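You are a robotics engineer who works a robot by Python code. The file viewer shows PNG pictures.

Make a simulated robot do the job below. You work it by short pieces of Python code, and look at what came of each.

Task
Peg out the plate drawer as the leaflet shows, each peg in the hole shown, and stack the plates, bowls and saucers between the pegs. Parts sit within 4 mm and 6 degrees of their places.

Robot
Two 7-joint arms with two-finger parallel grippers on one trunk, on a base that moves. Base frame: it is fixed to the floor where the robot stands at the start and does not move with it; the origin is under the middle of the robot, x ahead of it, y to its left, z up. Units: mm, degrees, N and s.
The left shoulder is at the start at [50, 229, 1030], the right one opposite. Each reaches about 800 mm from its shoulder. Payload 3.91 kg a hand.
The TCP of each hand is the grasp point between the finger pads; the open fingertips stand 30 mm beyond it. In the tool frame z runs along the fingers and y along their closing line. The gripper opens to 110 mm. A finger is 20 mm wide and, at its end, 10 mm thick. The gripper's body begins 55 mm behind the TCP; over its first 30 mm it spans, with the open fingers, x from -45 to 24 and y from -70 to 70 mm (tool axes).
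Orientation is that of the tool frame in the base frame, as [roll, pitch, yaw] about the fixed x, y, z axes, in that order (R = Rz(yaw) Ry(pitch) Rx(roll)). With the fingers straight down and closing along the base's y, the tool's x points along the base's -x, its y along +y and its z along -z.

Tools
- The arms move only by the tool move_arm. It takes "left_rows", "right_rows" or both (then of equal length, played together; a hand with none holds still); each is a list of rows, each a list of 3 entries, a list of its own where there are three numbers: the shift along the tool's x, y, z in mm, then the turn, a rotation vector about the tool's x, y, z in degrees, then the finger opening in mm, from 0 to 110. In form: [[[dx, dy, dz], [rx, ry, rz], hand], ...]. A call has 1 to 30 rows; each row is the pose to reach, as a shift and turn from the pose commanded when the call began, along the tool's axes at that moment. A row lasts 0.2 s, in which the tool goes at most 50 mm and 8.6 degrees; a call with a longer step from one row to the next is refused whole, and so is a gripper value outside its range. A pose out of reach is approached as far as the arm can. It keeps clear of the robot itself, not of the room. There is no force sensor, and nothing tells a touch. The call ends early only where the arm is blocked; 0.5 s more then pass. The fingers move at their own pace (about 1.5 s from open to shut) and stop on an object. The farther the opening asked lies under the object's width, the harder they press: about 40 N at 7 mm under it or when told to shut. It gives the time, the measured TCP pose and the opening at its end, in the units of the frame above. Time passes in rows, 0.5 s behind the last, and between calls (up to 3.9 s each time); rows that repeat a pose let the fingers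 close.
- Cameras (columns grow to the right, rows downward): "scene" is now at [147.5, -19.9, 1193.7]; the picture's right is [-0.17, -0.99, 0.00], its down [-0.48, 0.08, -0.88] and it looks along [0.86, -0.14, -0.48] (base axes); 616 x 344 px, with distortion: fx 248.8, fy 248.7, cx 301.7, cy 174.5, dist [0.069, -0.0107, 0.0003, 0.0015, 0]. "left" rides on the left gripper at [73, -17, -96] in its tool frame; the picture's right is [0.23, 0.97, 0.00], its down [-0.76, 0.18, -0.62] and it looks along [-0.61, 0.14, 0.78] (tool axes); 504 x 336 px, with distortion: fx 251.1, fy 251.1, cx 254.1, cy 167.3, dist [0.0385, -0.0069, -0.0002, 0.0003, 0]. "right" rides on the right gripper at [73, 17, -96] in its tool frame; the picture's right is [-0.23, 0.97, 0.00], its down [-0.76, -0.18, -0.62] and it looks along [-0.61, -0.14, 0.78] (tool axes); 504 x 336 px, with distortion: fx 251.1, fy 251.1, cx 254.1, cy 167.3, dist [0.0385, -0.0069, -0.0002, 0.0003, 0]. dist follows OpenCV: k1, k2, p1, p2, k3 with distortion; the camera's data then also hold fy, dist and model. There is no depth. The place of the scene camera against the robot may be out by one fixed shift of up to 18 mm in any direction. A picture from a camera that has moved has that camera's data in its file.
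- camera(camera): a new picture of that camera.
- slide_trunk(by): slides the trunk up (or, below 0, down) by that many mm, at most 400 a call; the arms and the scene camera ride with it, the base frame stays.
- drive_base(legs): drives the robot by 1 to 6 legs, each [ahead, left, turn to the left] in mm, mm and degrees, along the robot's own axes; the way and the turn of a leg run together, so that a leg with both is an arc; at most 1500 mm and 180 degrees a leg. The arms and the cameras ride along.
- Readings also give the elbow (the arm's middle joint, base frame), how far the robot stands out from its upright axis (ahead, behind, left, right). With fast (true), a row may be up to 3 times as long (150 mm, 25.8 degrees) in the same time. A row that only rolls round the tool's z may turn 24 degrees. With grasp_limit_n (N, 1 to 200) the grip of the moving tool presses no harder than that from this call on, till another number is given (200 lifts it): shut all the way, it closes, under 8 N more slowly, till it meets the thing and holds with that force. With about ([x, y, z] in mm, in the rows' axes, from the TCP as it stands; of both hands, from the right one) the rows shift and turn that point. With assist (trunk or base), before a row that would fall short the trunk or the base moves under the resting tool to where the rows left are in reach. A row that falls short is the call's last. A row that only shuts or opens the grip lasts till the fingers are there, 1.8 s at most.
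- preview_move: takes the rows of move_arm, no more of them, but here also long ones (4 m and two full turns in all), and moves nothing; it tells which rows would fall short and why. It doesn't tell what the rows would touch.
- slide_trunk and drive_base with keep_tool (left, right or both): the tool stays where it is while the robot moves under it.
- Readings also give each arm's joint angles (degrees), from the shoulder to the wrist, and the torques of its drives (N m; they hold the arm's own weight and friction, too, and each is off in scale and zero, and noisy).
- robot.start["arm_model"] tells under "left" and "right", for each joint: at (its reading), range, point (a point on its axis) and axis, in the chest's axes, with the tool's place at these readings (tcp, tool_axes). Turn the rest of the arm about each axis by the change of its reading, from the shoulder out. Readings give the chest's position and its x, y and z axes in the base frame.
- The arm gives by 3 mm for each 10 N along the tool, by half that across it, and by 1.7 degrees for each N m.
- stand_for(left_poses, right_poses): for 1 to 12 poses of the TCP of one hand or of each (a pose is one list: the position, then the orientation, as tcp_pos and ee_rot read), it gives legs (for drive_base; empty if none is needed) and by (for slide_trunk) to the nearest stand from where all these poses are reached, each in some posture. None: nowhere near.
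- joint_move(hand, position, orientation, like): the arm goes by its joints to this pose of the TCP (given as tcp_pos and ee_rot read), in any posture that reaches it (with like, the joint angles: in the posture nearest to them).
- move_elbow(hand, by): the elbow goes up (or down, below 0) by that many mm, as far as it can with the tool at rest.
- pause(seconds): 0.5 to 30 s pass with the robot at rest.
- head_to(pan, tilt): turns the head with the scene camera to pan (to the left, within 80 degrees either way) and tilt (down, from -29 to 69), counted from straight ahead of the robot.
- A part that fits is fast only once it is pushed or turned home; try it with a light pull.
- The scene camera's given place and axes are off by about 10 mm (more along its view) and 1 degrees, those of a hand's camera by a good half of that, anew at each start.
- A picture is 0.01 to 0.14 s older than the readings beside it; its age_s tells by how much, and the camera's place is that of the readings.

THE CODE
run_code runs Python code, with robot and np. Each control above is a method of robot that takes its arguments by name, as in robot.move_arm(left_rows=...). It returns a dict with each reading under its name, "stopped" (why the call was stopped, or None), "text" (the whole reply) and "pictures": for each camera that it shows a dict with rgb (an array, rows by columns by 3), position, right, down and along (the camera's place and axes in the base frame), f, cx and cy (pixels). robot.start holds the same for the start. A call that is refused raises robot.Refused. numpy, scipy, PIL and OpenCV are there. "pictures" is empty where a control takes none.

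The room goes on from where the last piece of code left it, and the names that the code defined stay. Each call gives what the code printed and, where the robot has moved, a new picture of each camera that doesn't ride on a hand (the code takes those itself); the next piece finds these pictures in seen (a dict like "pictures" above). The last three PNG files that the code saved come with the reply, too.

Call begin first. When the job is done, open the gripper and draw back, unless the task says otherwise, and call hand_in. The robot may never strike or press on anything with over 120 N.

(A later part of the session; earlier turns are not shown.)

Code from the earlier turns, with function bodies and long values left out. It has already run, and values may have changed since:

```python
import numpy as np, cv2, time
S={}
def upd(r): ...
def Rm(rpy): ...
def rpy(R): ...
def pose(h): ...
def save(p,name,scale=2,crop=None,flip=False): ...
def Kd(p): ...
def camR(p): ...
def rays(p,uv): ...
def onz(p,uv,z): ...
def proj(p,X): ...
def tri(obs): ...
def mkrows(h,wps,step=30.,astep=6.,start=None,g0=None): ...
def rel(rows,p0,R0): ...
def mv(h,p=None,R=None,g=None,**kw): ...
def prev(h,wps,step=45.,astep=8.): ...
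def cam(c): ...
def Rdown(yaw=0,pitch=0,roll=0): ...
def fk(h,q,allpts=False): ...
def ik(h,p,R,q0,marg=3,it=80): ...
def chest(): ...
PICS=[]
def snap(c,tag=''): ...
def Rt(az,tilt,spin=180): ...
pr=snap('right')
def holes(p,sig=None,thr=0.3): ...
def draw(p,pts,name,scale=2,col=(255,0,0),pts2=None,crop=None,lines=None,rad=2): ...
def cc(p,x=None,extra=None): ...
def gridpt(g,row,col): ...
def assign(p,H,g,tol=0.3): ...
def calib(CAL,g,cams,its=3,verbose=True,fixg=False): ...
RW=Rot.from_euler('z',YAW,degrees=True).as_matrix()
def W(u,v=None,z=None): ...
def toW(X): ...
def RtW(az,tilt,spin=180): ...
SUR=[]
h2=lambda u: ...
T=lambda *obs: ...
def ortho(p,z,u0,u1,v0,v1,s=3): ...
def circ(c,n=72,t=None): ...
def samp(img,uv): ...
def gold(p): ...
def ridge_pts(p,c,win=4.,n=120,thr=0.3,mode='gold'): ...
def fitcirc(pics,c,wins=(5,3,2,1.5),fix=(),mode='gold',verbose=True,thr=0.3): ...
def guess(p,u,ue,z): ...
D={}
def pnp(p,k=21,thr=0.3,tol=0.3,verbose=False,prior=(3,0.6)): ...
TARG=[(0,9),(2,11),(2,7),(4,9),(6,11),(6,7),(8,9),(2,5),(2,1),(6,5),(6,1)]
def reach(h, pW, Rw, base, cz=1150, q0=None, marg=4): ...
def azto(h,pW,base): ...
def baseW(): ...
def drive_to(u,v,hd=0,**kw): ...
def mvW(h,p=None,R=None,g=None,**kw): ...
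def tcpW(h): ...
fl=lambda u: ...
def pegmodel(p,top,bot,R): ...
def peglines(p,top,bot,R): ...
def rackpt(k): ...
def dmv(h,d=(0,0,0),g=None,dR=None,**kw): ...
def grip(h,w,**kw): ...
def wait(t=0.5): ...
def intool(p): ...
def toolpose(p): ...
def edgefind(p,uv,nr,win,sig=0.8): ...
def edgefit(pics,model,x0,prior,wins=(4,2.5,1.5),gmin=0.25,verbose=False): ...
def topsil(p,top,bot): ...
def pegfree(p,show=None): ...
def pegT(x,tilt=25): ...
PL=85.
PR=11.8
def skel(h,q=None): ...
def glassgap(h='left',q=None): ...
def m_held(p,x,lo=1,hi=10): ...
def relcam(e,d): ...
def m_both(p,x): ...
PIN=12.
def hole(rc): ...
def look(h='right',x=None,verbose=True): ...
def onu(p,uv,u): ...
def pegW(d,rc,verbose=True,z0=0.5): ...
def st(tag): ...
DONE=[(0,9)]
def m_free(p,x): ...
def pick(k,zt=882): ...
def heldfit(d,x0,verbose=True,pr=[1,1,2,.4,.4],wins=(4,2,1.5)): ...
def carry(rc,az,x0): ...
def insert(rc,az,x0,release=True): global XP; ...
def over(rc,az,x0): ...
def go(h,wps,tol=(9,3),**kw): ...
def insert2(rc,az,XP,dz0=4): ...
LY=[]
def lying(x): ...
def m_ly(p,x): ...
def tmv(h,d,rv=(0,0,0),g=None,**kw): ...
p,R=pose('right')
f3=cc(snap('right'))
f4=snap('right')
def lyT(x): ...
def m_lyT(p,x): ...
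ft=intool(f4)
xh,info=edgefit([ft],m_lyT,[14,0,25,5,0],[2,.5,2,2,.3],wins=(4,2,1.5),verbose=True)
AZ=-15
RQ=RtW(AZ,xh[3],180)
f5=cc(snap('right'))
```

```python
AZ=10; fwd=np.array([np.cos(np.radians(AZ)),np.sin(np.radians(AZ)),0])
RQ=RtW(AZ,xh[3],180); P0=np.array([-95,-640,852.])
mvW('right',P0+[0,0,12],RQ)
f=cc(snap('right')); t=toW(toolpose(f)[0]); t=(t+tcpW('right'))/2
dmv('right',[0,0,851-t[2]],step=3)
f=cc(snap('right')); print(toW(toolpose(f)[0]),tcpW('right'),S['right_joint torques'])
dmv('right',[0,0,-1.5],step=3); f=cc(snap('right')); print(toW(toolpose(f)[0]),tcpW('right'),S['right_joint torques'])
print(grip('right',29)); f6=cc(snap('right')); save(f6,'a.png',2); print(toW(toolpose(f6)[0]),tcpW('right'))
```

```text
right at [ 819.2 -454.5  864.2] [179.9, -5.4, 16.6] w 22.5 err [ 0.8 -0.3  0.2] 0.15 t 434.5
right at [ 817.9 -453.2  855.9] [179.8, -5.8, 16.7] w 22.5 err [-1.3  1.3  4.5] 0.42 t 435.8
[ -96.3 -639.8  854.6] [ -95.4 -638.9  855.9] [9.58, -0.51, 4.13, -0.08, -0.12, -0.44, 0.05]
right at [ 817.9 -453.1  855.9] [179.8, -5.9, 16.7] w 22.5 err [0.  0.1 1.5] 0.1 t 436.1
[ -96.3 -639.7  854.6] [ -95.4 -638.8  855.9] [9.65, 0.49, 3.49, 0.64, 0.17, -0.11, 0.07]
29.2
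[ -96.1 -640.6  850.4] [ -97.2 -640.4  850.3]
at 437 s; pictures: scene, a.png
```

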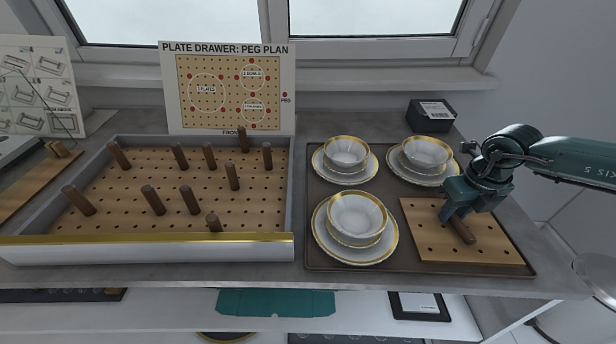

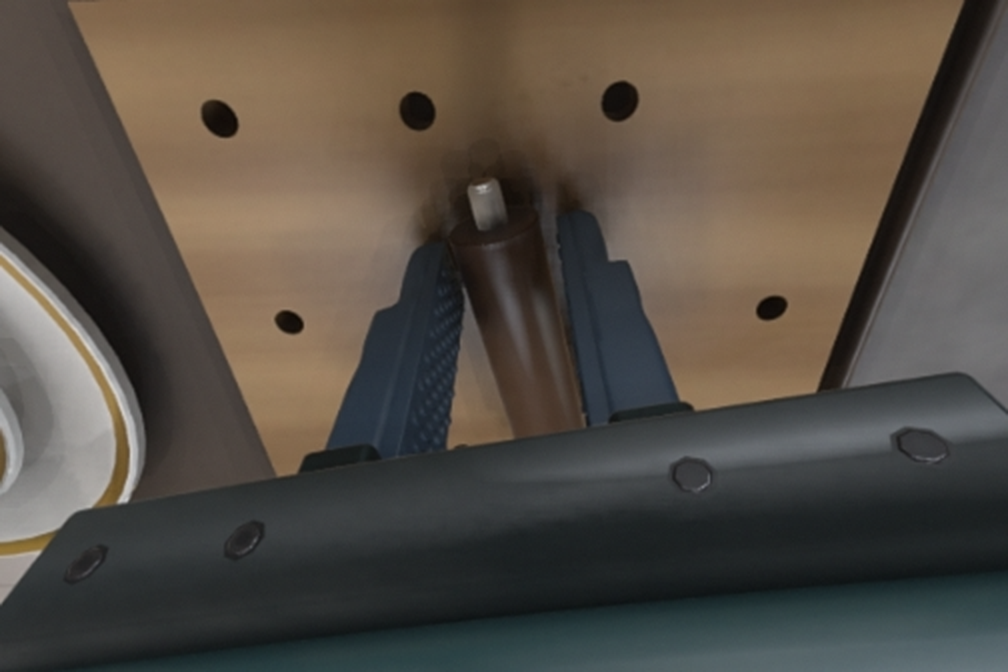

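```python
grip('right',33)
P1=tcpW('right'); P1[:2]=(P1[:2]+toW(toolpose(f6)[0])[:2])/2
wps=[]
for th in np.linspace(11,65,10):
    s=(th-5.5)/(65-5.5)*62
    z=815+5.5+30*np.cos(np.radians(th))+10*np.sin(np.radians(th))
    P=P1-fwd*s; P[2]=z; wps.append((W(P),RtW(AZ,th,180),None))
print(prev('right',wps))
go('right',wps[:5],astep=3)
f7=cc(snap('right')); print(toW(toolpose(f7)[0]),toW(wps[4][0]))
go('right',wps[5:],astep=3)
f8=cc(snap('right')); print(toW(toolpose(f8)[0]),toW(wps[-1][0]),skel('right').round(),S['right_joint angles'])
save(f7,'a.png',2); save(f8,'b.png',2)
```

```text
every row is in reach
right at [ 788.8 -462.8  851.1] [-179.8, -35.3, 16.8] w 33.1 err [1.3 0.9 0.3] 0.41 t 439.8
[-126.2 -645.2  849.6] [-126.8 -645.8  850.8]
right at [ 757.1 -473.5  840.6] [179.9, -64.8, 16.9] w 33.1 err [-0.5 -0.8 -1.6] 0.24 t 444.7
[-158.1 -652.2  840.3] [-157.6 -651.3  842.2] [[-550. -528. 1172.]
 [-628. -681.  913.]
 [-327. -681.  923.]
 [-158. -651.  843.]] [-20.9, 28.8, 11.5, 113.7, -134.6, 31.4, -16.0]
at 445 s; pictures: scene, a.png, b.png
```

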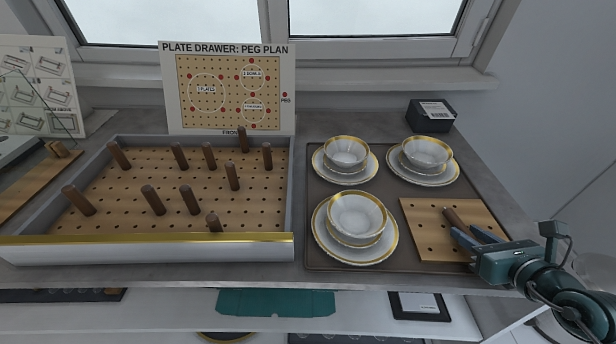

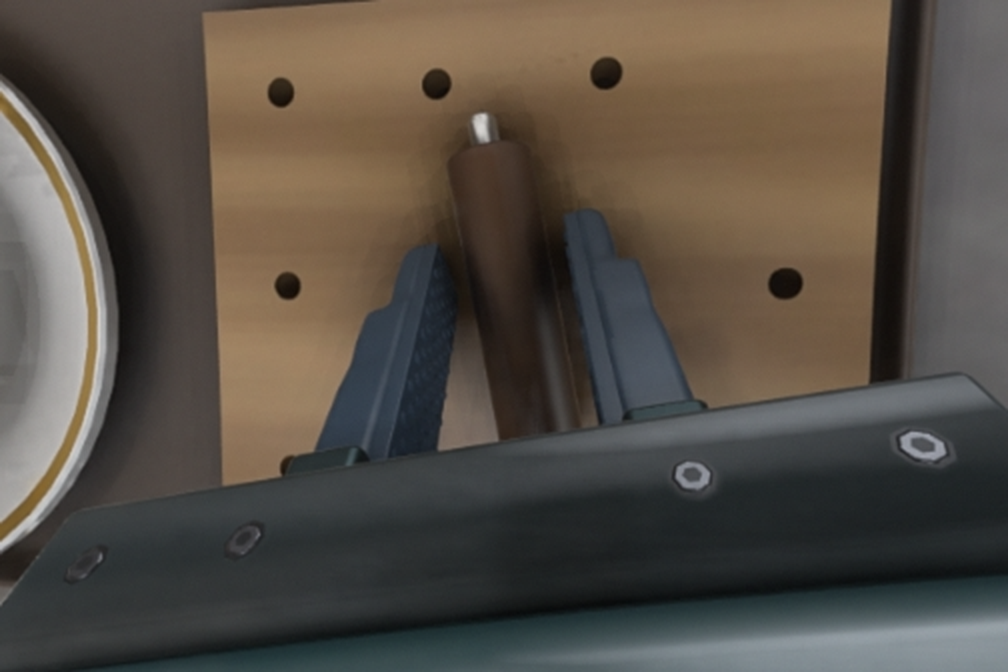

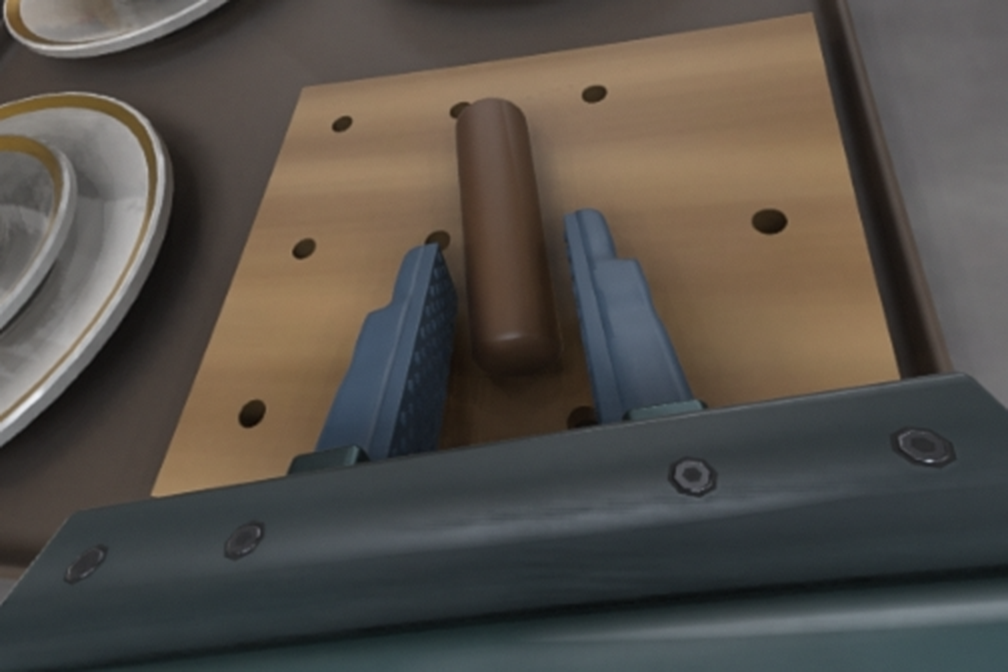

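```python
def m_free2(p,x):
    top,bot=pegT(x); L=pegmodel(p,top,bot,PR)
    return [L[0][1:-2],L[1][1:-2],L[2]]
ft=intool(f8); x,info=edgefit([ft],m_free2,[13.5,0,6,0,0],[1,3,5,.5,2],wins=(7,4,2,1.5),verbose=True)
dmv('right',fwd*2+[0,0,-1],quiet=True)
print(grip('right',10))
dmv('right',[0,0,60],step=10)
f9=snap('right'); ft=intool(f9); x,info=edgefit([ft],m_held,[12.5,0,x[2]+2,0,0],[2,1,5,1,1],wins=(7,4,2,1.5),verbose=True)
save(draw(ft,info['pts'][0],None,4,lines=[proj(ft,l) for l in m_held(ft,x)],crop=(190,10,330,230),rad=1),'a.png',1,flip=True)
xk=x
```

```text
[14.1 -1.   5.   0.3 -0.4] [54] mad 0.11 sd [0.6 0.1 0.6 0.5 0.1]
22.6
right at [ 758.  -473.   900.1] [179.7, -64.8, 17.2] w 22.6 err [-0.1  0.1 -0.5] 0.12 t 447.6
[14.4 -1.   6.9  3.3 -1.4] [47] mad 0.24 sd [1.5 0.4 0.5 1.  0.3]
at 448 s; pictures: scene, a.png
```

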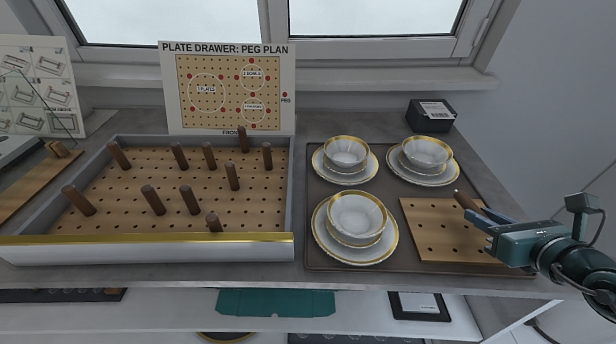

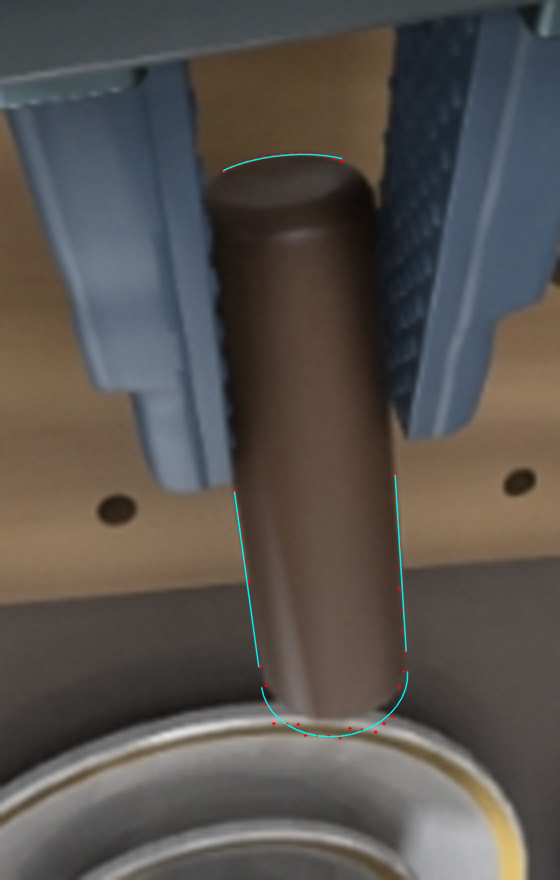

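```python
wps=[(W(-110,-600,1000),RtW(0,35,180),None),(W(-100,-550,1040),RtW(0,10,130),None),(W(-100,-520,1040),RtW(-20,20,60),None),(W(-100,-480,1040),RtW(-20,25,0),None)]
print(prev('right',wps))
go('right',wps,astep=7); print(skel('right').round(),S['right_joint angles'])
drive_to(-560,-30,0)
AZ=5; fwd=np.array([np.cos(np.radians(AZ)),np.sin(np.radians(AZ)),0]); Hh=hole((6,11))
mvW('right',Hh-fwd*14+[0,0,1030-Hh[2]],RtW(AZ,25,0))
mvW('right',Hh-fwd*14+[0,0,PIN+PL-7+35],RtW(AZ,25,0)); print(skel('right').round(),S['right_joint angles'])
f9=snap('right'); ft=intool(f9); x,info=edgefit([ft],m_held,[13.5,0,7,0,0],[1.5,.5,3,.7,.7],wins=(7,4,2,1.5),verbose=True)
save(draw(ft,info['pts'][0],None,4,lines=[proj(ft,l) for l in m_held(ft,x)],crop=(190,10,330,230),rad=1),'a.png',1,flip=True); save(f9,'b.png',2,flip=True)
XP=x; d,tip,axW=look('right',XP)
```

```text
every row is in reach
right at [ 795.  -294.9 1039.5] [-179.9, 25.2, 166.6] w 22.6 err [ 0.2  1.  -0.5] 0.25 t 454.0
[[-550. -528. 1172.]
 [-304. -718. 1159.]
 [-174. -452. 1213.]
 [ -99. -480. 1041.]] [86.1, 41.3, -77.6, 109.4, -114.9, 98.4, -96.3]
base [-561.5  -23.1    0.1] None
right at [ 765.9  -19.3 1028.9] [-179.8, 24.8, -168.3] w 22.6 err [-2.5 -1.  -1.1] 0.28 t 458.7
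right at [769.2 -16.2 946.9] [179.7, 25.5, -168.6] w 22.6 err [0.8 2.1 3. ] 0.59 t 459.8
[[-510. -251. 1170.]
 [-304. -476. 1115.]
 [-172. -206. 1117.]
 [ -91. -198.  945.]] [74.3, 50.5, -82.1, 118.9, -123.5, 79.5, -115.1]
[13.2 -0.3  7.2  0.3 -0.2] [54] mad 0.06 sd [0.7 0.2 0.2 0.5 0.2]
tip [ -80.1 -197.5  855.3] lean [-0.1 -0.4] holes 21 0.08
at 460 s; pictures: scene, a.png, b.png
```

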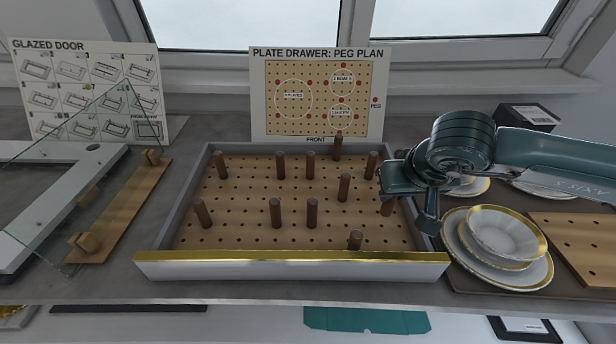

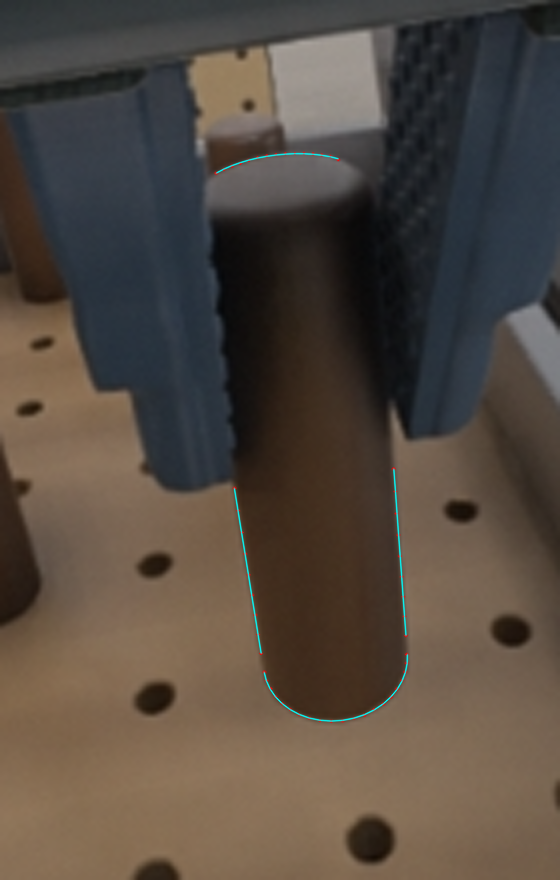

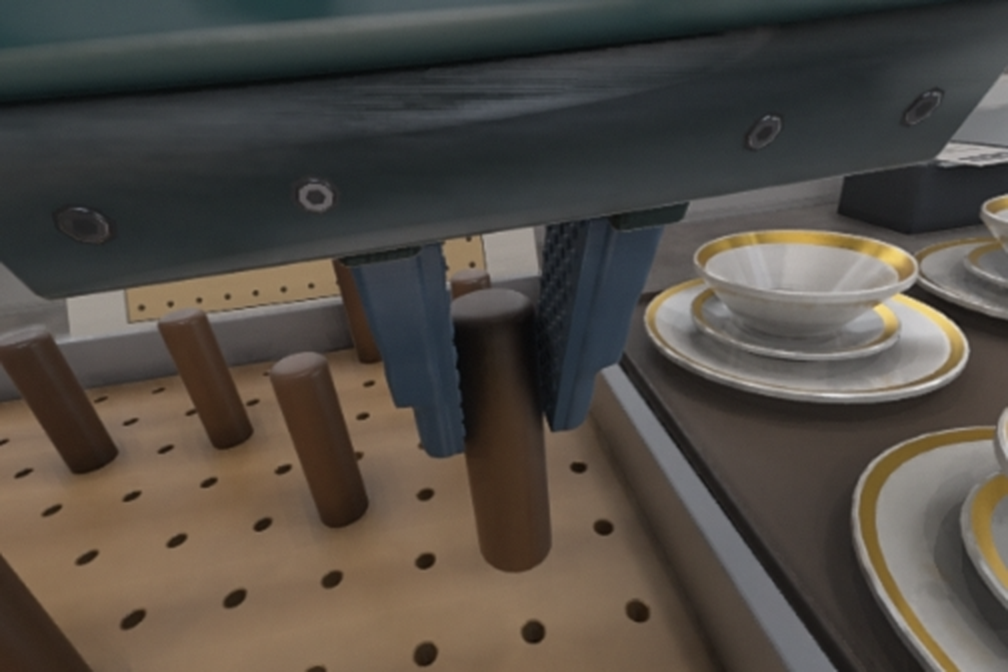

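```python
ok=insert2((6,11),AZ,XP); print(ok)
if ok:
    d=PICS[-1]; d=pnp(cc(d),31,prior=(2,.15)); x=heldfit(d,XP); zt=toW(toolpose(d)[0])[2]+x[2]; print('top z',zt)
    if zt<905.2:
        upd(robot.move_arm(right_rows=rel([(pose('right')[0]+[0,0,2.5],pose('right')[1],10)],*pose('right'))))
        grip('right',44); dmv('right',[0,0,60],quiet=True); DONE.append((6,11))
        go('right',[(W(-60,-160,1050),RtW(0,25,0),110),(W(-40,-120,1070),RtW(10,25,90),110),(W(-20,-90,1070),RtW(15,38,180),110)],astep=8)
        v1=pnp(cc(snap('right')),21,prior=(2,.15),verbose=True)
        mvW('right',[-10,70,1080],RtW(30,40,180))
        v2=pnp(cc(snap('right')),21,prior=(2,.15),verbose=True)
        for n,v in (('a',v1),('b',v2)):
            L=[]
            for rc in TARG: L+=peglines(v,W(hole(rc)+[0,0,84]),W(hole(rc)),12)
            draw(v,None,n+'.png',2.5,lines=L)
```

```text
tip [ -80.1 -197.5  855.3] lean [-0.1 -0.4] holes 21 0.08
right at [771.  -18.9 911.2] [179.7, 25.5, -168.6] w 22.6 err [ 0.7 -0.4 -3.3] 0.0 t 461.0
tip [ -78.9 -200.6  821.8] lean [-0.1 -0.3] holes 17 0.09
tip [ -79.5 -199.8  811.8] lean [-0.  -0.4] holes 15 0.11
right at [771. -19. 897.] [179.8, 25.5, -168.5] w 22.6 err [-0.3  0.9  3.3] 0.11 t 463.6
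tip [ -79.4 -199.8  806.8] lean [-0.2 -0.3] holes 17 0.11
True
[13.3 -0.3  7.3  0.5 -0.3] [54] mad 0.05 sd [0.5 0.2 0.2 0.3 0.1]
top z 903.7747708505736
right at [ 830.1  102.6 1069.3] [-179.8, -37.7, 21.7] w 110.1 err [ 1.2  1.8 -0.7] 0.37 t 471.5
pnp right 71 med 0.11 [-0.6 -0.5  0.8 -0.2  0.1  0. ]
right at [ 820.8  260.6 1079.2] [179.7, -40.2, 36.7] w 110.1 err [ 0.5 -0.2 -0.8] 0.35 t 473.2
pnp right 49 med 0.09 [-0.1 -1.  -0.2 -0.1 -0.1 -0. ]
at 473 s; pictures: scene, a.png, b.png
```

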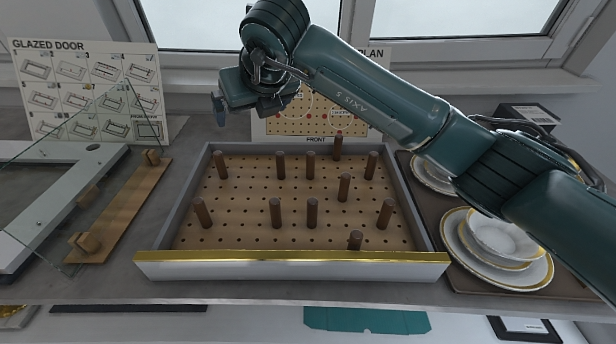

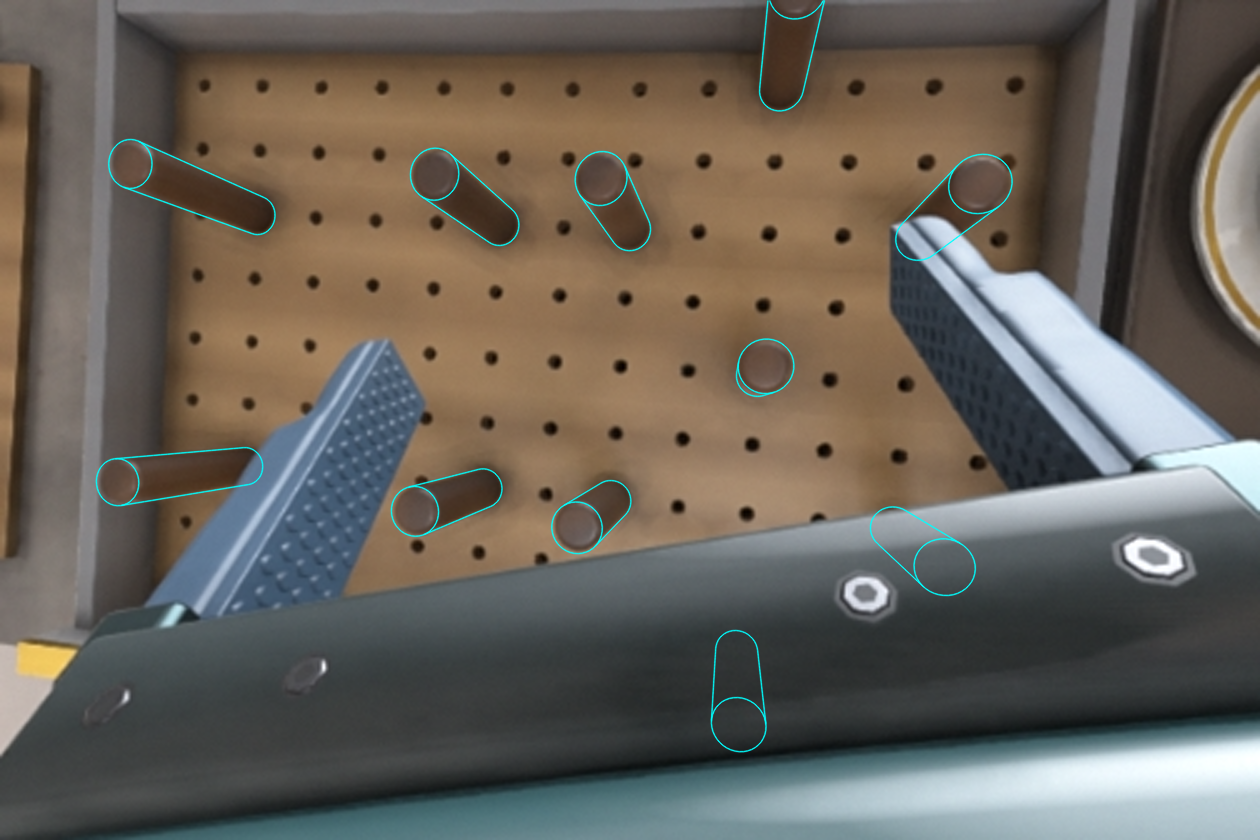

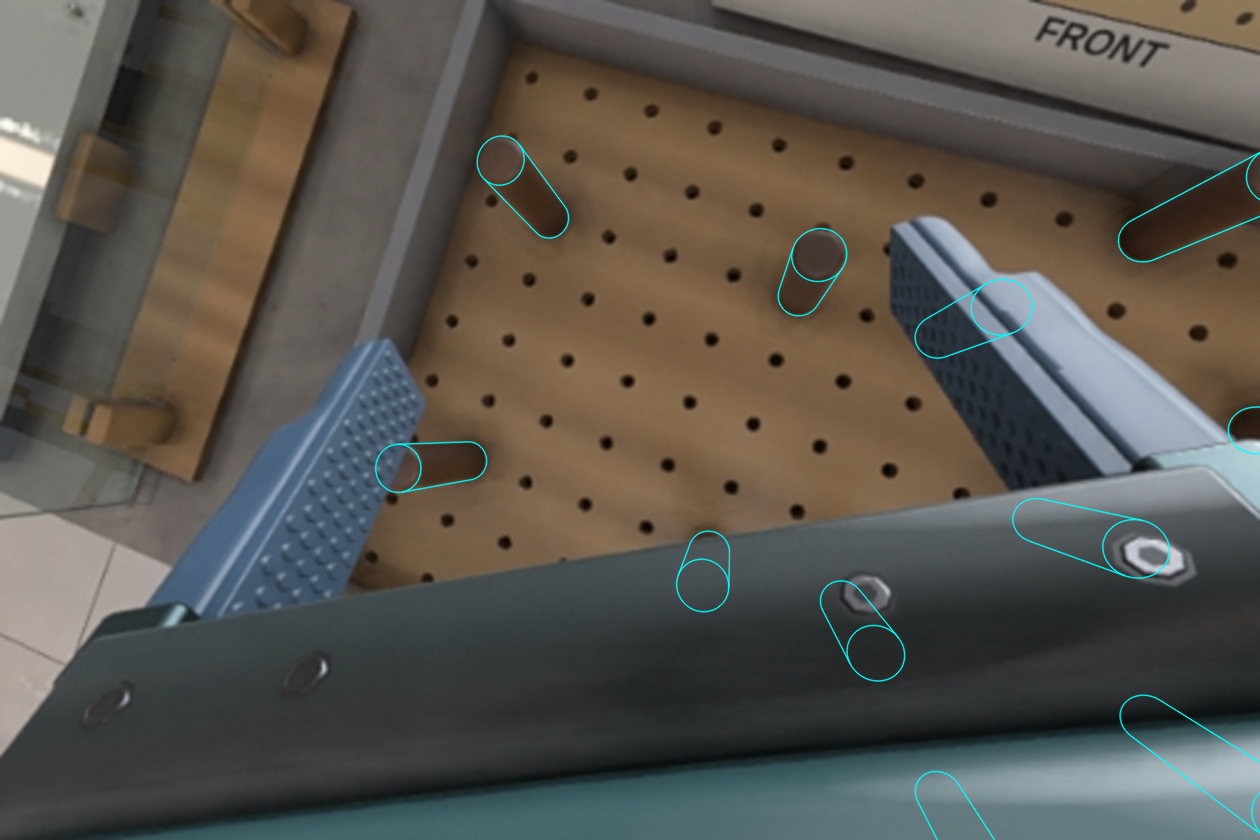

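```python
mvW('right',[-80,-200,1070],RtW(10,30,180),quiet=True)
drive_to(-560,-330,0)
wps=[(W(-110,-560,1030),RtW(30,15,120),110),(W(-120,-600,1000),RtW(70,30,30),110),(W(-120,-590,930),RtW(80,45,0),110),(W(-120,-575,862),RtW(80,45,0),110)]
print(prev('right',wps))
```

```text
base [-563.4 -325.     0.3] None
right hand would fall short: row 21, 22 (row 21: joint 3, 7 at its end (1 is at the shoulder); short by 2.0 mm and 20.0 degrees; another posture of the arm reaches the last pose; with assist the robot looks for a place from which the rows are in reach)
at 479 s; pictures: scene
```

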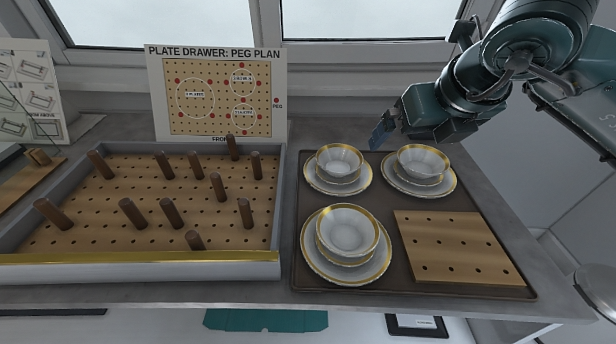

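```python
drive_to(-760,-250,0)
wps=[(W(-280,-417,1000),RtW(0,20,100),110),(W(-300,-417,940),RtW(0,40,0),110),(W(-270,-417,880),RtW(0,45,0),110)]
print(prev('right',wps))
go('right',wps,astep=8); s1=cc(snap('right')); print(skel('right').round(),toW(s1['position']))
mvW('right',[-265,-417,848],RtW(0,48,0)); s2=cc(snap('right')); print(skel('right').round(),toW(s2['position']))
save(s1,'a.png',2,flip=True); save(s2,'b.png',2,flip=True)
```

```text
base [-753.  -250.4   -0.1] None
every row is in reach
right at [ 617.5 -254.2  880.3] [-179.9, 44.8, -173.0] w 110.1 err [-1.2 -1.1  0.3] 0.33 t 487.0
[[-706. -480. 1172.]
 [-499. -695. 1086.]
 [-406. -418. 1016.]
 [-272. -418.  881.]] [-389.2 -400.4  898.7]
right at [ 624.7 -251.3  845.4] [-179.8, 47.8, -173.7] w 110.1 err [ 1.1  1.2 -2.6] 0.58 t 488.9
[[-705. -480. 1177.]
 [-420. -600. 1211.]
 [-405. -415.  974.]
 [-264. -417.  847.]] [-384.  -398.   859.1]
at 489 s; pictures: scene, a.png, b.png
```

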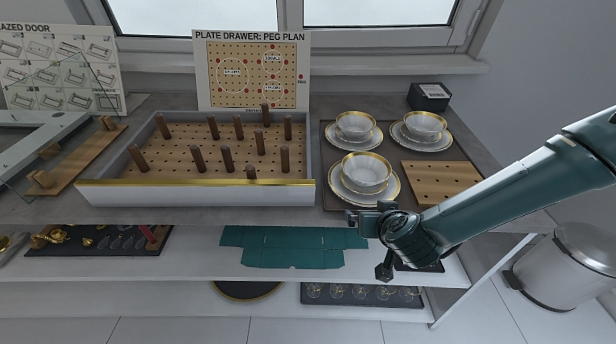

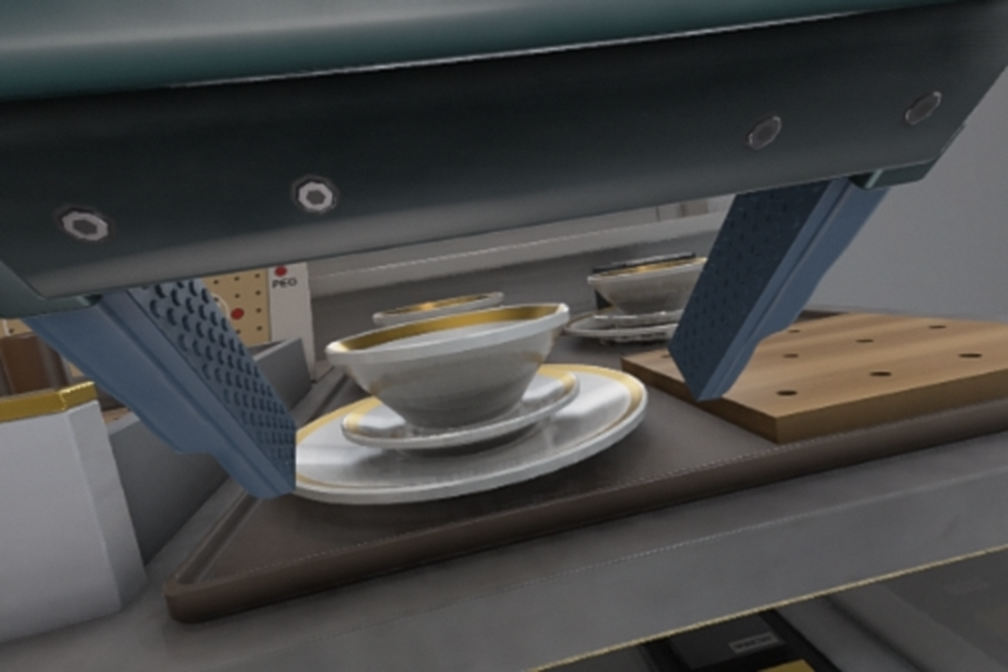

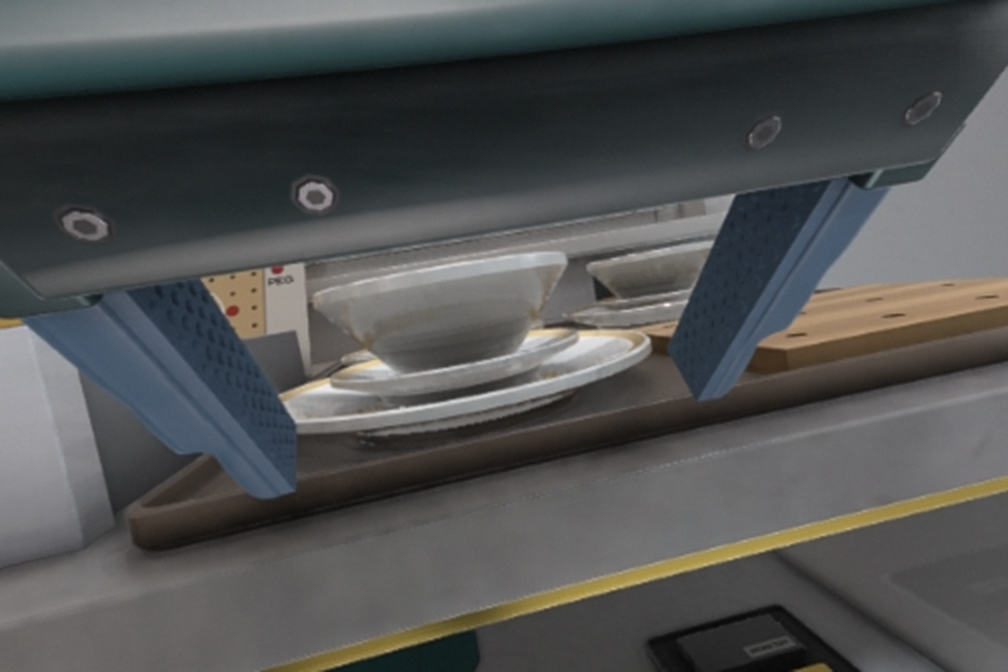

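```python
mvW('right',[-295,-425,850],RtW(0,48,0),quiet=True); mvW('right',[-293,-425,815],RtW(0,48,0)); s3=cc(snap('right')); print(toW(s3['position']))
mvW('right',[-300,-417,900],RtW(0,45,0),quiet=True)
def side(p,c,half=110,z0=795,z1=885,s=6,grid=True):
    o=toW(p['position']); d=np.array([c[0]-o[0],c[1]-o[1],0]); d/=np.linalg.norm(d); e=np.array([d[1],-d[0],0])
    xs=np.arange(-half,half,1/s); zs=z1-np.arange(0,z1-z0,1/s); X,Z=np.meshgrid(xs,zs)
    P=np.array([c[0],c[1],0])+X.ravel()[:,None]*e+Z.ravel()[:,None]*np.array([0,0,1.])
    uv=proj(p,W(P)).astype(np.float32).reshape(X.shape+(2,)); im=cv2.remap(p['rgb'],uv[...,0],uv[...,1],cv2.INTER_CUBIC)
    im=(255*(im/255.)**0.8).astype(np.uint8)
    if grid:
        for x in range(-half,half+1,10):
            for z in range(int(np.ceil(z0/10)*10),z1+1,10): cv2.circle(im,(int((x+half)*s),int((z1-z)*s)),1,(255,0,0),-1)
        for z in range(int(np.ceil(z0/10)*10),z1+1,10): cv2.putText(im,str(z),(0,int((z1-z)*s)+4),0,.4,(255,255,0))
        for x in range(-half+10,half,20): cv2.putText(im,str(x),(int((x+half)*s)-10,12),0,.4,(255,255,0))
    return im
save(np.vstack([side(s2,D['pF']),side(s3,D['pF'])]),'a.png',1)
save(side(s1,D['pF']),'b.png',1)
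for p,u,ue in [(SUR[2],None,None)]: pass
D['sF']=fitcirc([SUR[2],s1,cc(pr),SUR[3]],[-119.7,-417,836,57],wins=(3,2,1.5))
D['sBL']=fitcirc([SUR[1],SUR[2],SUR[3],SUR[4],cc(pr),LY[0]],[105.5,-423,836,57],wins=(3,2,1.5))
D['sBR']=fitcirc([SUR[0],SUR[2],cc(pr)]+LY,[102.5,-642.5,836,57],wins=(3,2,1.5))
for mode in ('in','out'):
    print(mode); fitcirc(LY,D['pBR'],mode=mode); fitcirc(LY+[SUR[3],SUR[4]],D['bBR'],mode=mode);fitcirc(LY,D['sBR'],mode=mode,wins=(2,1.5))
```

```text
right at [ 616.1 -254.3  847.7] [-179.9, 47.8, -173.6] w 110.1 err [21.3  9.7 -2.3] 0.41 t 489.5
Traceback (most recent call last):
  File "code65", line 2, in <module>
    mvW('right',[-295,-425,850],RtW(0,48,0),quiet=True); mvW('right',[-293,-425,815],RtW(0,48,0)); s3=cc(snap('right')); print(toW(s3['position']))
    ~~~^^^^^^^^^^^^^^^^^^^^^^^^^^^^^^^^^^^^^^^^^^^^^^^^
  File "code21", line 8, in mvW
    def mvW(h,p=None,R=None,g=None,**kw): return mv(h,None if p is None else W(p),R,g,**kw)
                                                 ~~^^^^^^^^^^^^^^^^^^^^^^^^^^^^^^^^^^^^^^^^
  File "code47", line 9, in go
    if e>tol[0] or ea>tol[1]: raise RuntimeError('short: '+[l for l in r['text'].split('\n') if 'out of reach' in l][0])
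                              ^^^^^^^^^^^^^^^^^^^^^^^^^^^^^^^^^^^^^^^^^^^^^^^^^^^^^^^^^^^^^^^^^^^^^^^^^^^^^^^^^^^^^^^^^^
RuntimeError: short: right hand out of reach, approached as far as the arm can: row 1 (row 1: joint 3, 5 at its end (1 is at the shoulder); short by 9.0 mm and 1.0 degrees)
at 489 s; pictures: scene
```

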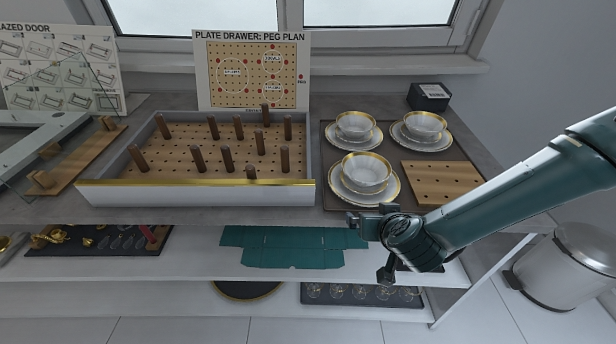

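```python
upd(robot.drive_base(legs=[[-30,0,0]])); print(tcpW('right'))
assert tcpW('right')[0]<-290
upd(robot.slide_trunk(by=-33)); s3=cc(snap('right')); print(toW(s3['position']))
upd(robot.slide_trunk(by=33)); dmv('right',[0,0,60])
def side(p,c,half=110,z0=795,z1=885,s=6,grid=True):
    o=toW(p['position']); d=np.array([c[0]-o[0],c[1]-o[1],0]); d/=np.linalg.norm(d); e=np.array([d[1],-d[0],0])
    xs=np.arange(-half,half,1/s); zs=z1-np.arange(0,z1-z0,1/s); X,Z=np.meshgrid(xs,zs)
    P=np.array([c[0],c[1],0])+X.ravel()[:,None]*e+Z.ravel()[:,None]*np.array([0,0,1.])
    uv=proj(p,W(P)).astype(np.float32).reshape(X.shape+(2,)); im=cv2.remap(p['rgb'],uv[...,0],uv[...,1],cv2.INTER_CUBIC)
    im=(255*(im/255.)**0.8).astype(np.uint8)
    if grid:
        for x in range(-half,half+1,10):
            for z in range(int(np.ceil(z0/10)*10),z1+1,10): cv2.circle(im,(int((x+half)*s),int((z1-z)*s)),1,(255,0,0),-1)
        for z in range(int(np.ceil(z0/10)*10),z1+1,10): cv2.putText(im,str(z),(0,int((z1-z)*s)+4),0,.4,(255,255,0))
        for x in range(-half+10,half,20): cv2.putText(im,str(x),(int((x+half)*s)-10,12),0,.4,(255,255,0))
    return im
save(np.vstack([side(s2,D['pF']),side(s3,D['pF'])]),'a.png',1)
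save(side(s1,D['pF']),'b.png',1)
D['sF']=fitcirc([SUR[2],s1,cc(pr),SUR[3]],[-119.7,-417,836,57],wins=(3,2,1.5))
D['sBL']=fitcirc([SUR[1],SUR[2],SUR[3],SUR[4],cc(pr),LY[0]],[105.5,-423,836,57],wins=(3,2,1.5))
D['sBR']=fitcirc([SUR[0],SUR[2],cc(pr)]+LY,[102.5,-642.5,836,57],wins=(3,2,1.5))
for mode in ('in','out'):
    print(mode); fitcirc(LY+[f3],D['pBR'],mode=mode); fitcirc(LY+[SUR[3],SUR[4]],D['bBR'],mode=mode);fitcirc(LY+[f3],D['sBR'],mode=mode,wins=(2,1.5))
```

```text
[-299.1 -415.4  849.1]
[-419.6 -398.2  829.2]
right at [ 589.2 -255.2  909.9] [-179.5, 47.6, -173.4] w 110.1 err [0.  1.8 1.1] 0.28 t 493.7
[-121.1 -414.7  832.6   61.5] n [14, 14, 26] mad 0.14
[ 105.3 -422.7  831.9   58.5] n [40, 40, 58, 43, 54, 15] mad 0.46
[ 101.2 -643.   833.    59.1] n [45, 20, 51, 37, 42, 43] mad 0.32
in
[ 101.3 -644.1  825.1   88.3] n [56, 66, 66, 19] mad 0.45
[ 103.7 -642.   861.4   56.5] n [43, 28, 13, 53, 59] mad 0.44
[ 102.1 -641.8  832.7   56.6] n [30, 46, 33, 36] mad 0.43
out
[ 103.3 -641.8  825.8   95.1] n [90, 62, 50] mad 0.51
[ 103.1 -642.6  871.1   62.3] n [38, 13, 62, 71] mad 0.43
[ 103.6 -642.5  835.3   63.3] n [43, 46, 40, 28] mad 0.42
at 494 s; pictures: scene, a.png, b.png
```

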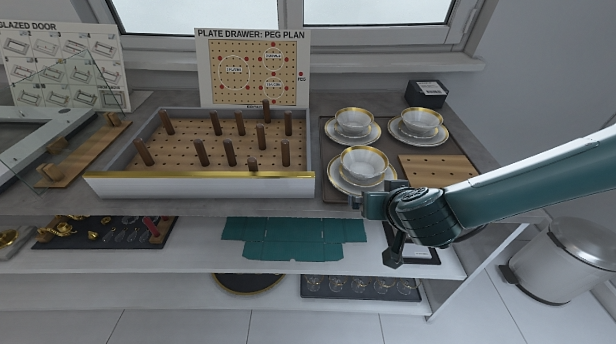

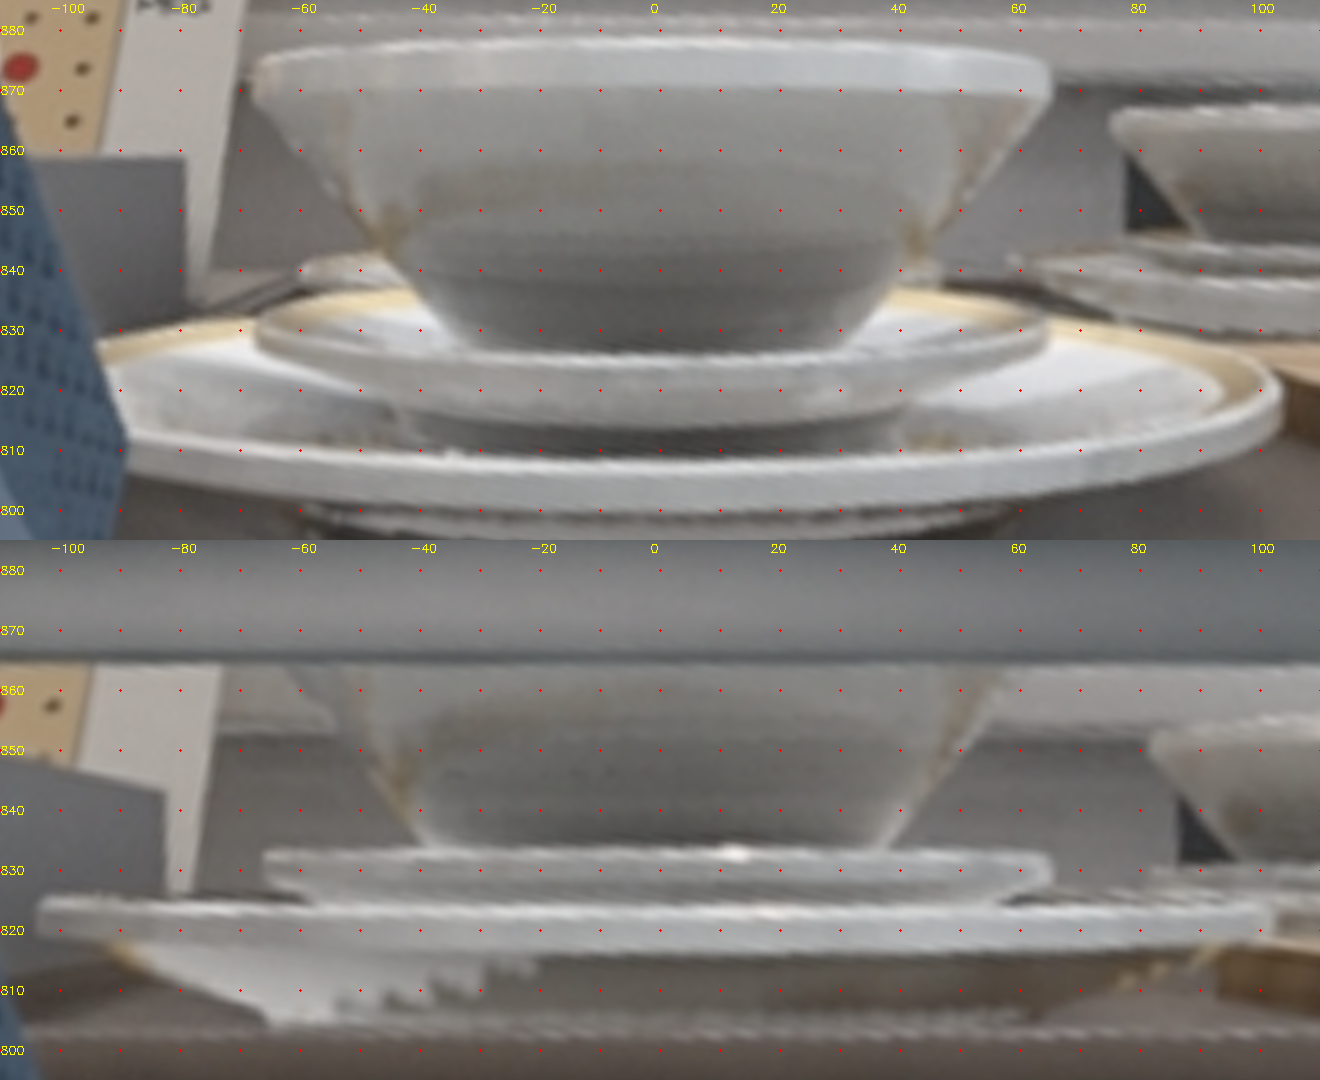

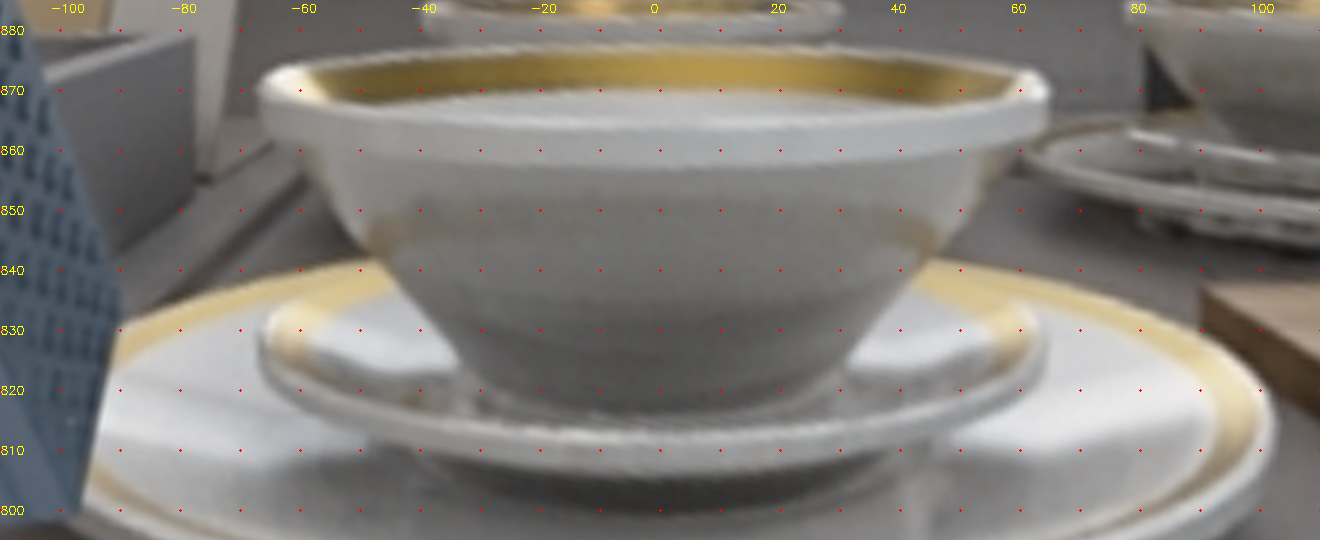

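```python
def bowlgrasp(c,az,d,zrim=874.,back=0.,tilt=37.):
    f=np.array([np.cos(np.radians(az)),np.sin(np.radians(az)),0]); s,k=np.sin(np.radians(37)),np.cos(np.radians(37))
    L=d-30-back
    r=64.5-L*s-2.7*k; z=zrim-5.5-L*k+2.7*s
    return np.array([c[0],c[1],z])-f*r, RtW(az,tilt,90)
wps=[(W(-280,-440,1000),RtW(10,35,45),None),(W(-250,-440,1020),RtW(20,35,90),30)]
print(prev('right',wps)); go('right',wps,astep=8)
dmv('right',[100,0,0]); 
drive_to(-650,-200,0); mvW('right',[-120,-430,1020],RtW(30,37,90)); drive_to(-530,-200,0)
c=D['bF']; P,R=bowlgrasp(c,45,16,back=45)
mvW('right',P+[0,0,40],R); mvW('right',P,R); print(skel('right').round(),S['right_joint angles'])
k1=cc(snap('right')); 
cb=fitcirc([k1],c,fix=(2,3))
draw(k1,None,'a.png',2,lines=[proj(k1,circ(cb))])
```

```text
every row is in reach
right at [ 641.2 -275.8 1020.1] [145.3, -0.2, 116.5] w 30.4 err [-0.  -2.2  0.1] 0.4 t 496.0
right at [ 739.4 -263.6 1019.7] [145.1, 0.0, 116.2] w 30.4 err [-1.1  0.6 -0.4] 0.41 t 497.4
base [-646.5 -200.9   -0.2] None
right at [ 766.4 -246.3 1018.7] [143.1, -0.2, 126.6] w 30.4 err [-2.8  2.3 -1.3] 0.24 t 500.7
base [-529.4 -198.4    0.3] None
right at [ 710.5 -312.8  958.2] [142.9, 0.1, 141.8] w 30.4 err [ 3.2 -0.4  1. ] 0.19 t 504.4
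right at [ 704.9 -311.9  917.7] [143.1, 0.0, 141.7] w 30.4 err [-2.4  0.5  0.5] 0.1 t 505.8
[[-477. -429. 1175.]
 [-500. -738. 1166.]
 [-272. -567. 1069.]
 [-191. -486.  917.]] [89.8, 97.8, -115.5, 135.3, -104.6, 35.2, -96.8]
[-121.7 -416.   869.    58.3] n [44] mad 0.08
at 506 s; pictures: scene, a.png
```

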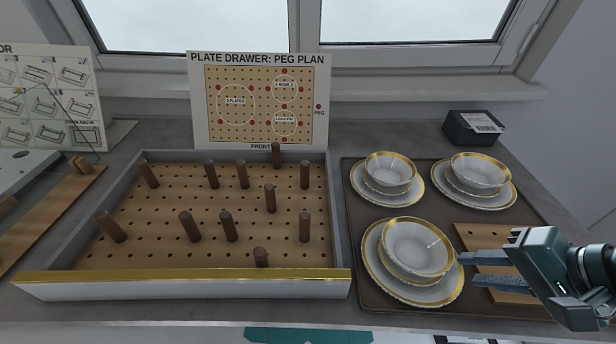

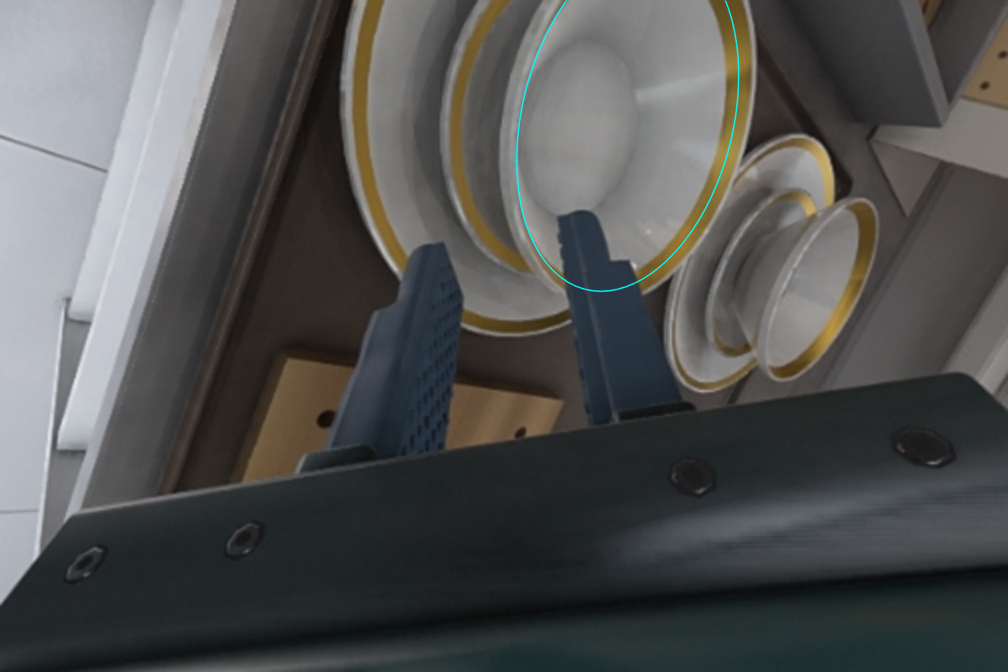

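```python
def servo_bowl(c,az,d,back,verbose=True):
    k=cc(snap('right')); cb=fitcirc([k],[c[0],c[1],869,58.6],fix=(2,3),verbose=verbose)
    P,R=bowlgrasp(cb,az,d,back=back); t=toW(toolpose(k)[0]); return P-t,cb,k
e,cb,k=servo_bowl(c,45,16,15); dmv('right',e,step=12,quiet=True)
e,cb,k=servo_bowl(c,45,16,0); dmv('right',e,step=6,quiet=True)
for i in range(2):
    e,cb,k=servo_bowl(c,45,16,0); print(e)
    if np.linalg.norm(e)<1.3: break
    dmv('right',0.8*e,quiet=True)
draw(k,None,'a.png',2,lines=[proj(k,circ(cb))])
print(grip('right',0)); k2=cc(snap('right')); fitcirc([k2],[*cb[:2],869,58.6,0,0],fix=(3,))
dmv('right',[0,0,10],step=3); k3=cc(snap('right')); c3=fitcirc([k3],[*cb[:2],879,58.6,0,0],fix=(3,)); print(S['right_grip_width'])
draw(k3,None,'b.png',2,lines=[proj(k3,circ(c3))])
```

```text
[-122.  -416.1  869.    58.6] n [38] mad 0.06
[-123.2 -416.1  869.    58.6] n [45] mad 0.05
[-121.4 -414.8  869.    58.6] n [43] mad 0.05
[ 1.1 -0.1 -0.9]
[-122.4 -416.7  869.    58.6] n [36] mad 0.06
[ 0.1 -0.1  0.2]
5.2
[-121.6 -416.2  869.    58.6   -0.7   -0.3] n [45] mad 0.06
right at [ 724.2 -291.   888.8] [143.3, 0.1, 141.8] w 5.1 err [ 0.7 -0.9 -3.7] 0.91 t 510.3
no pts
5.1
at 510 s; pictures: scene, a.png, b.png
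```

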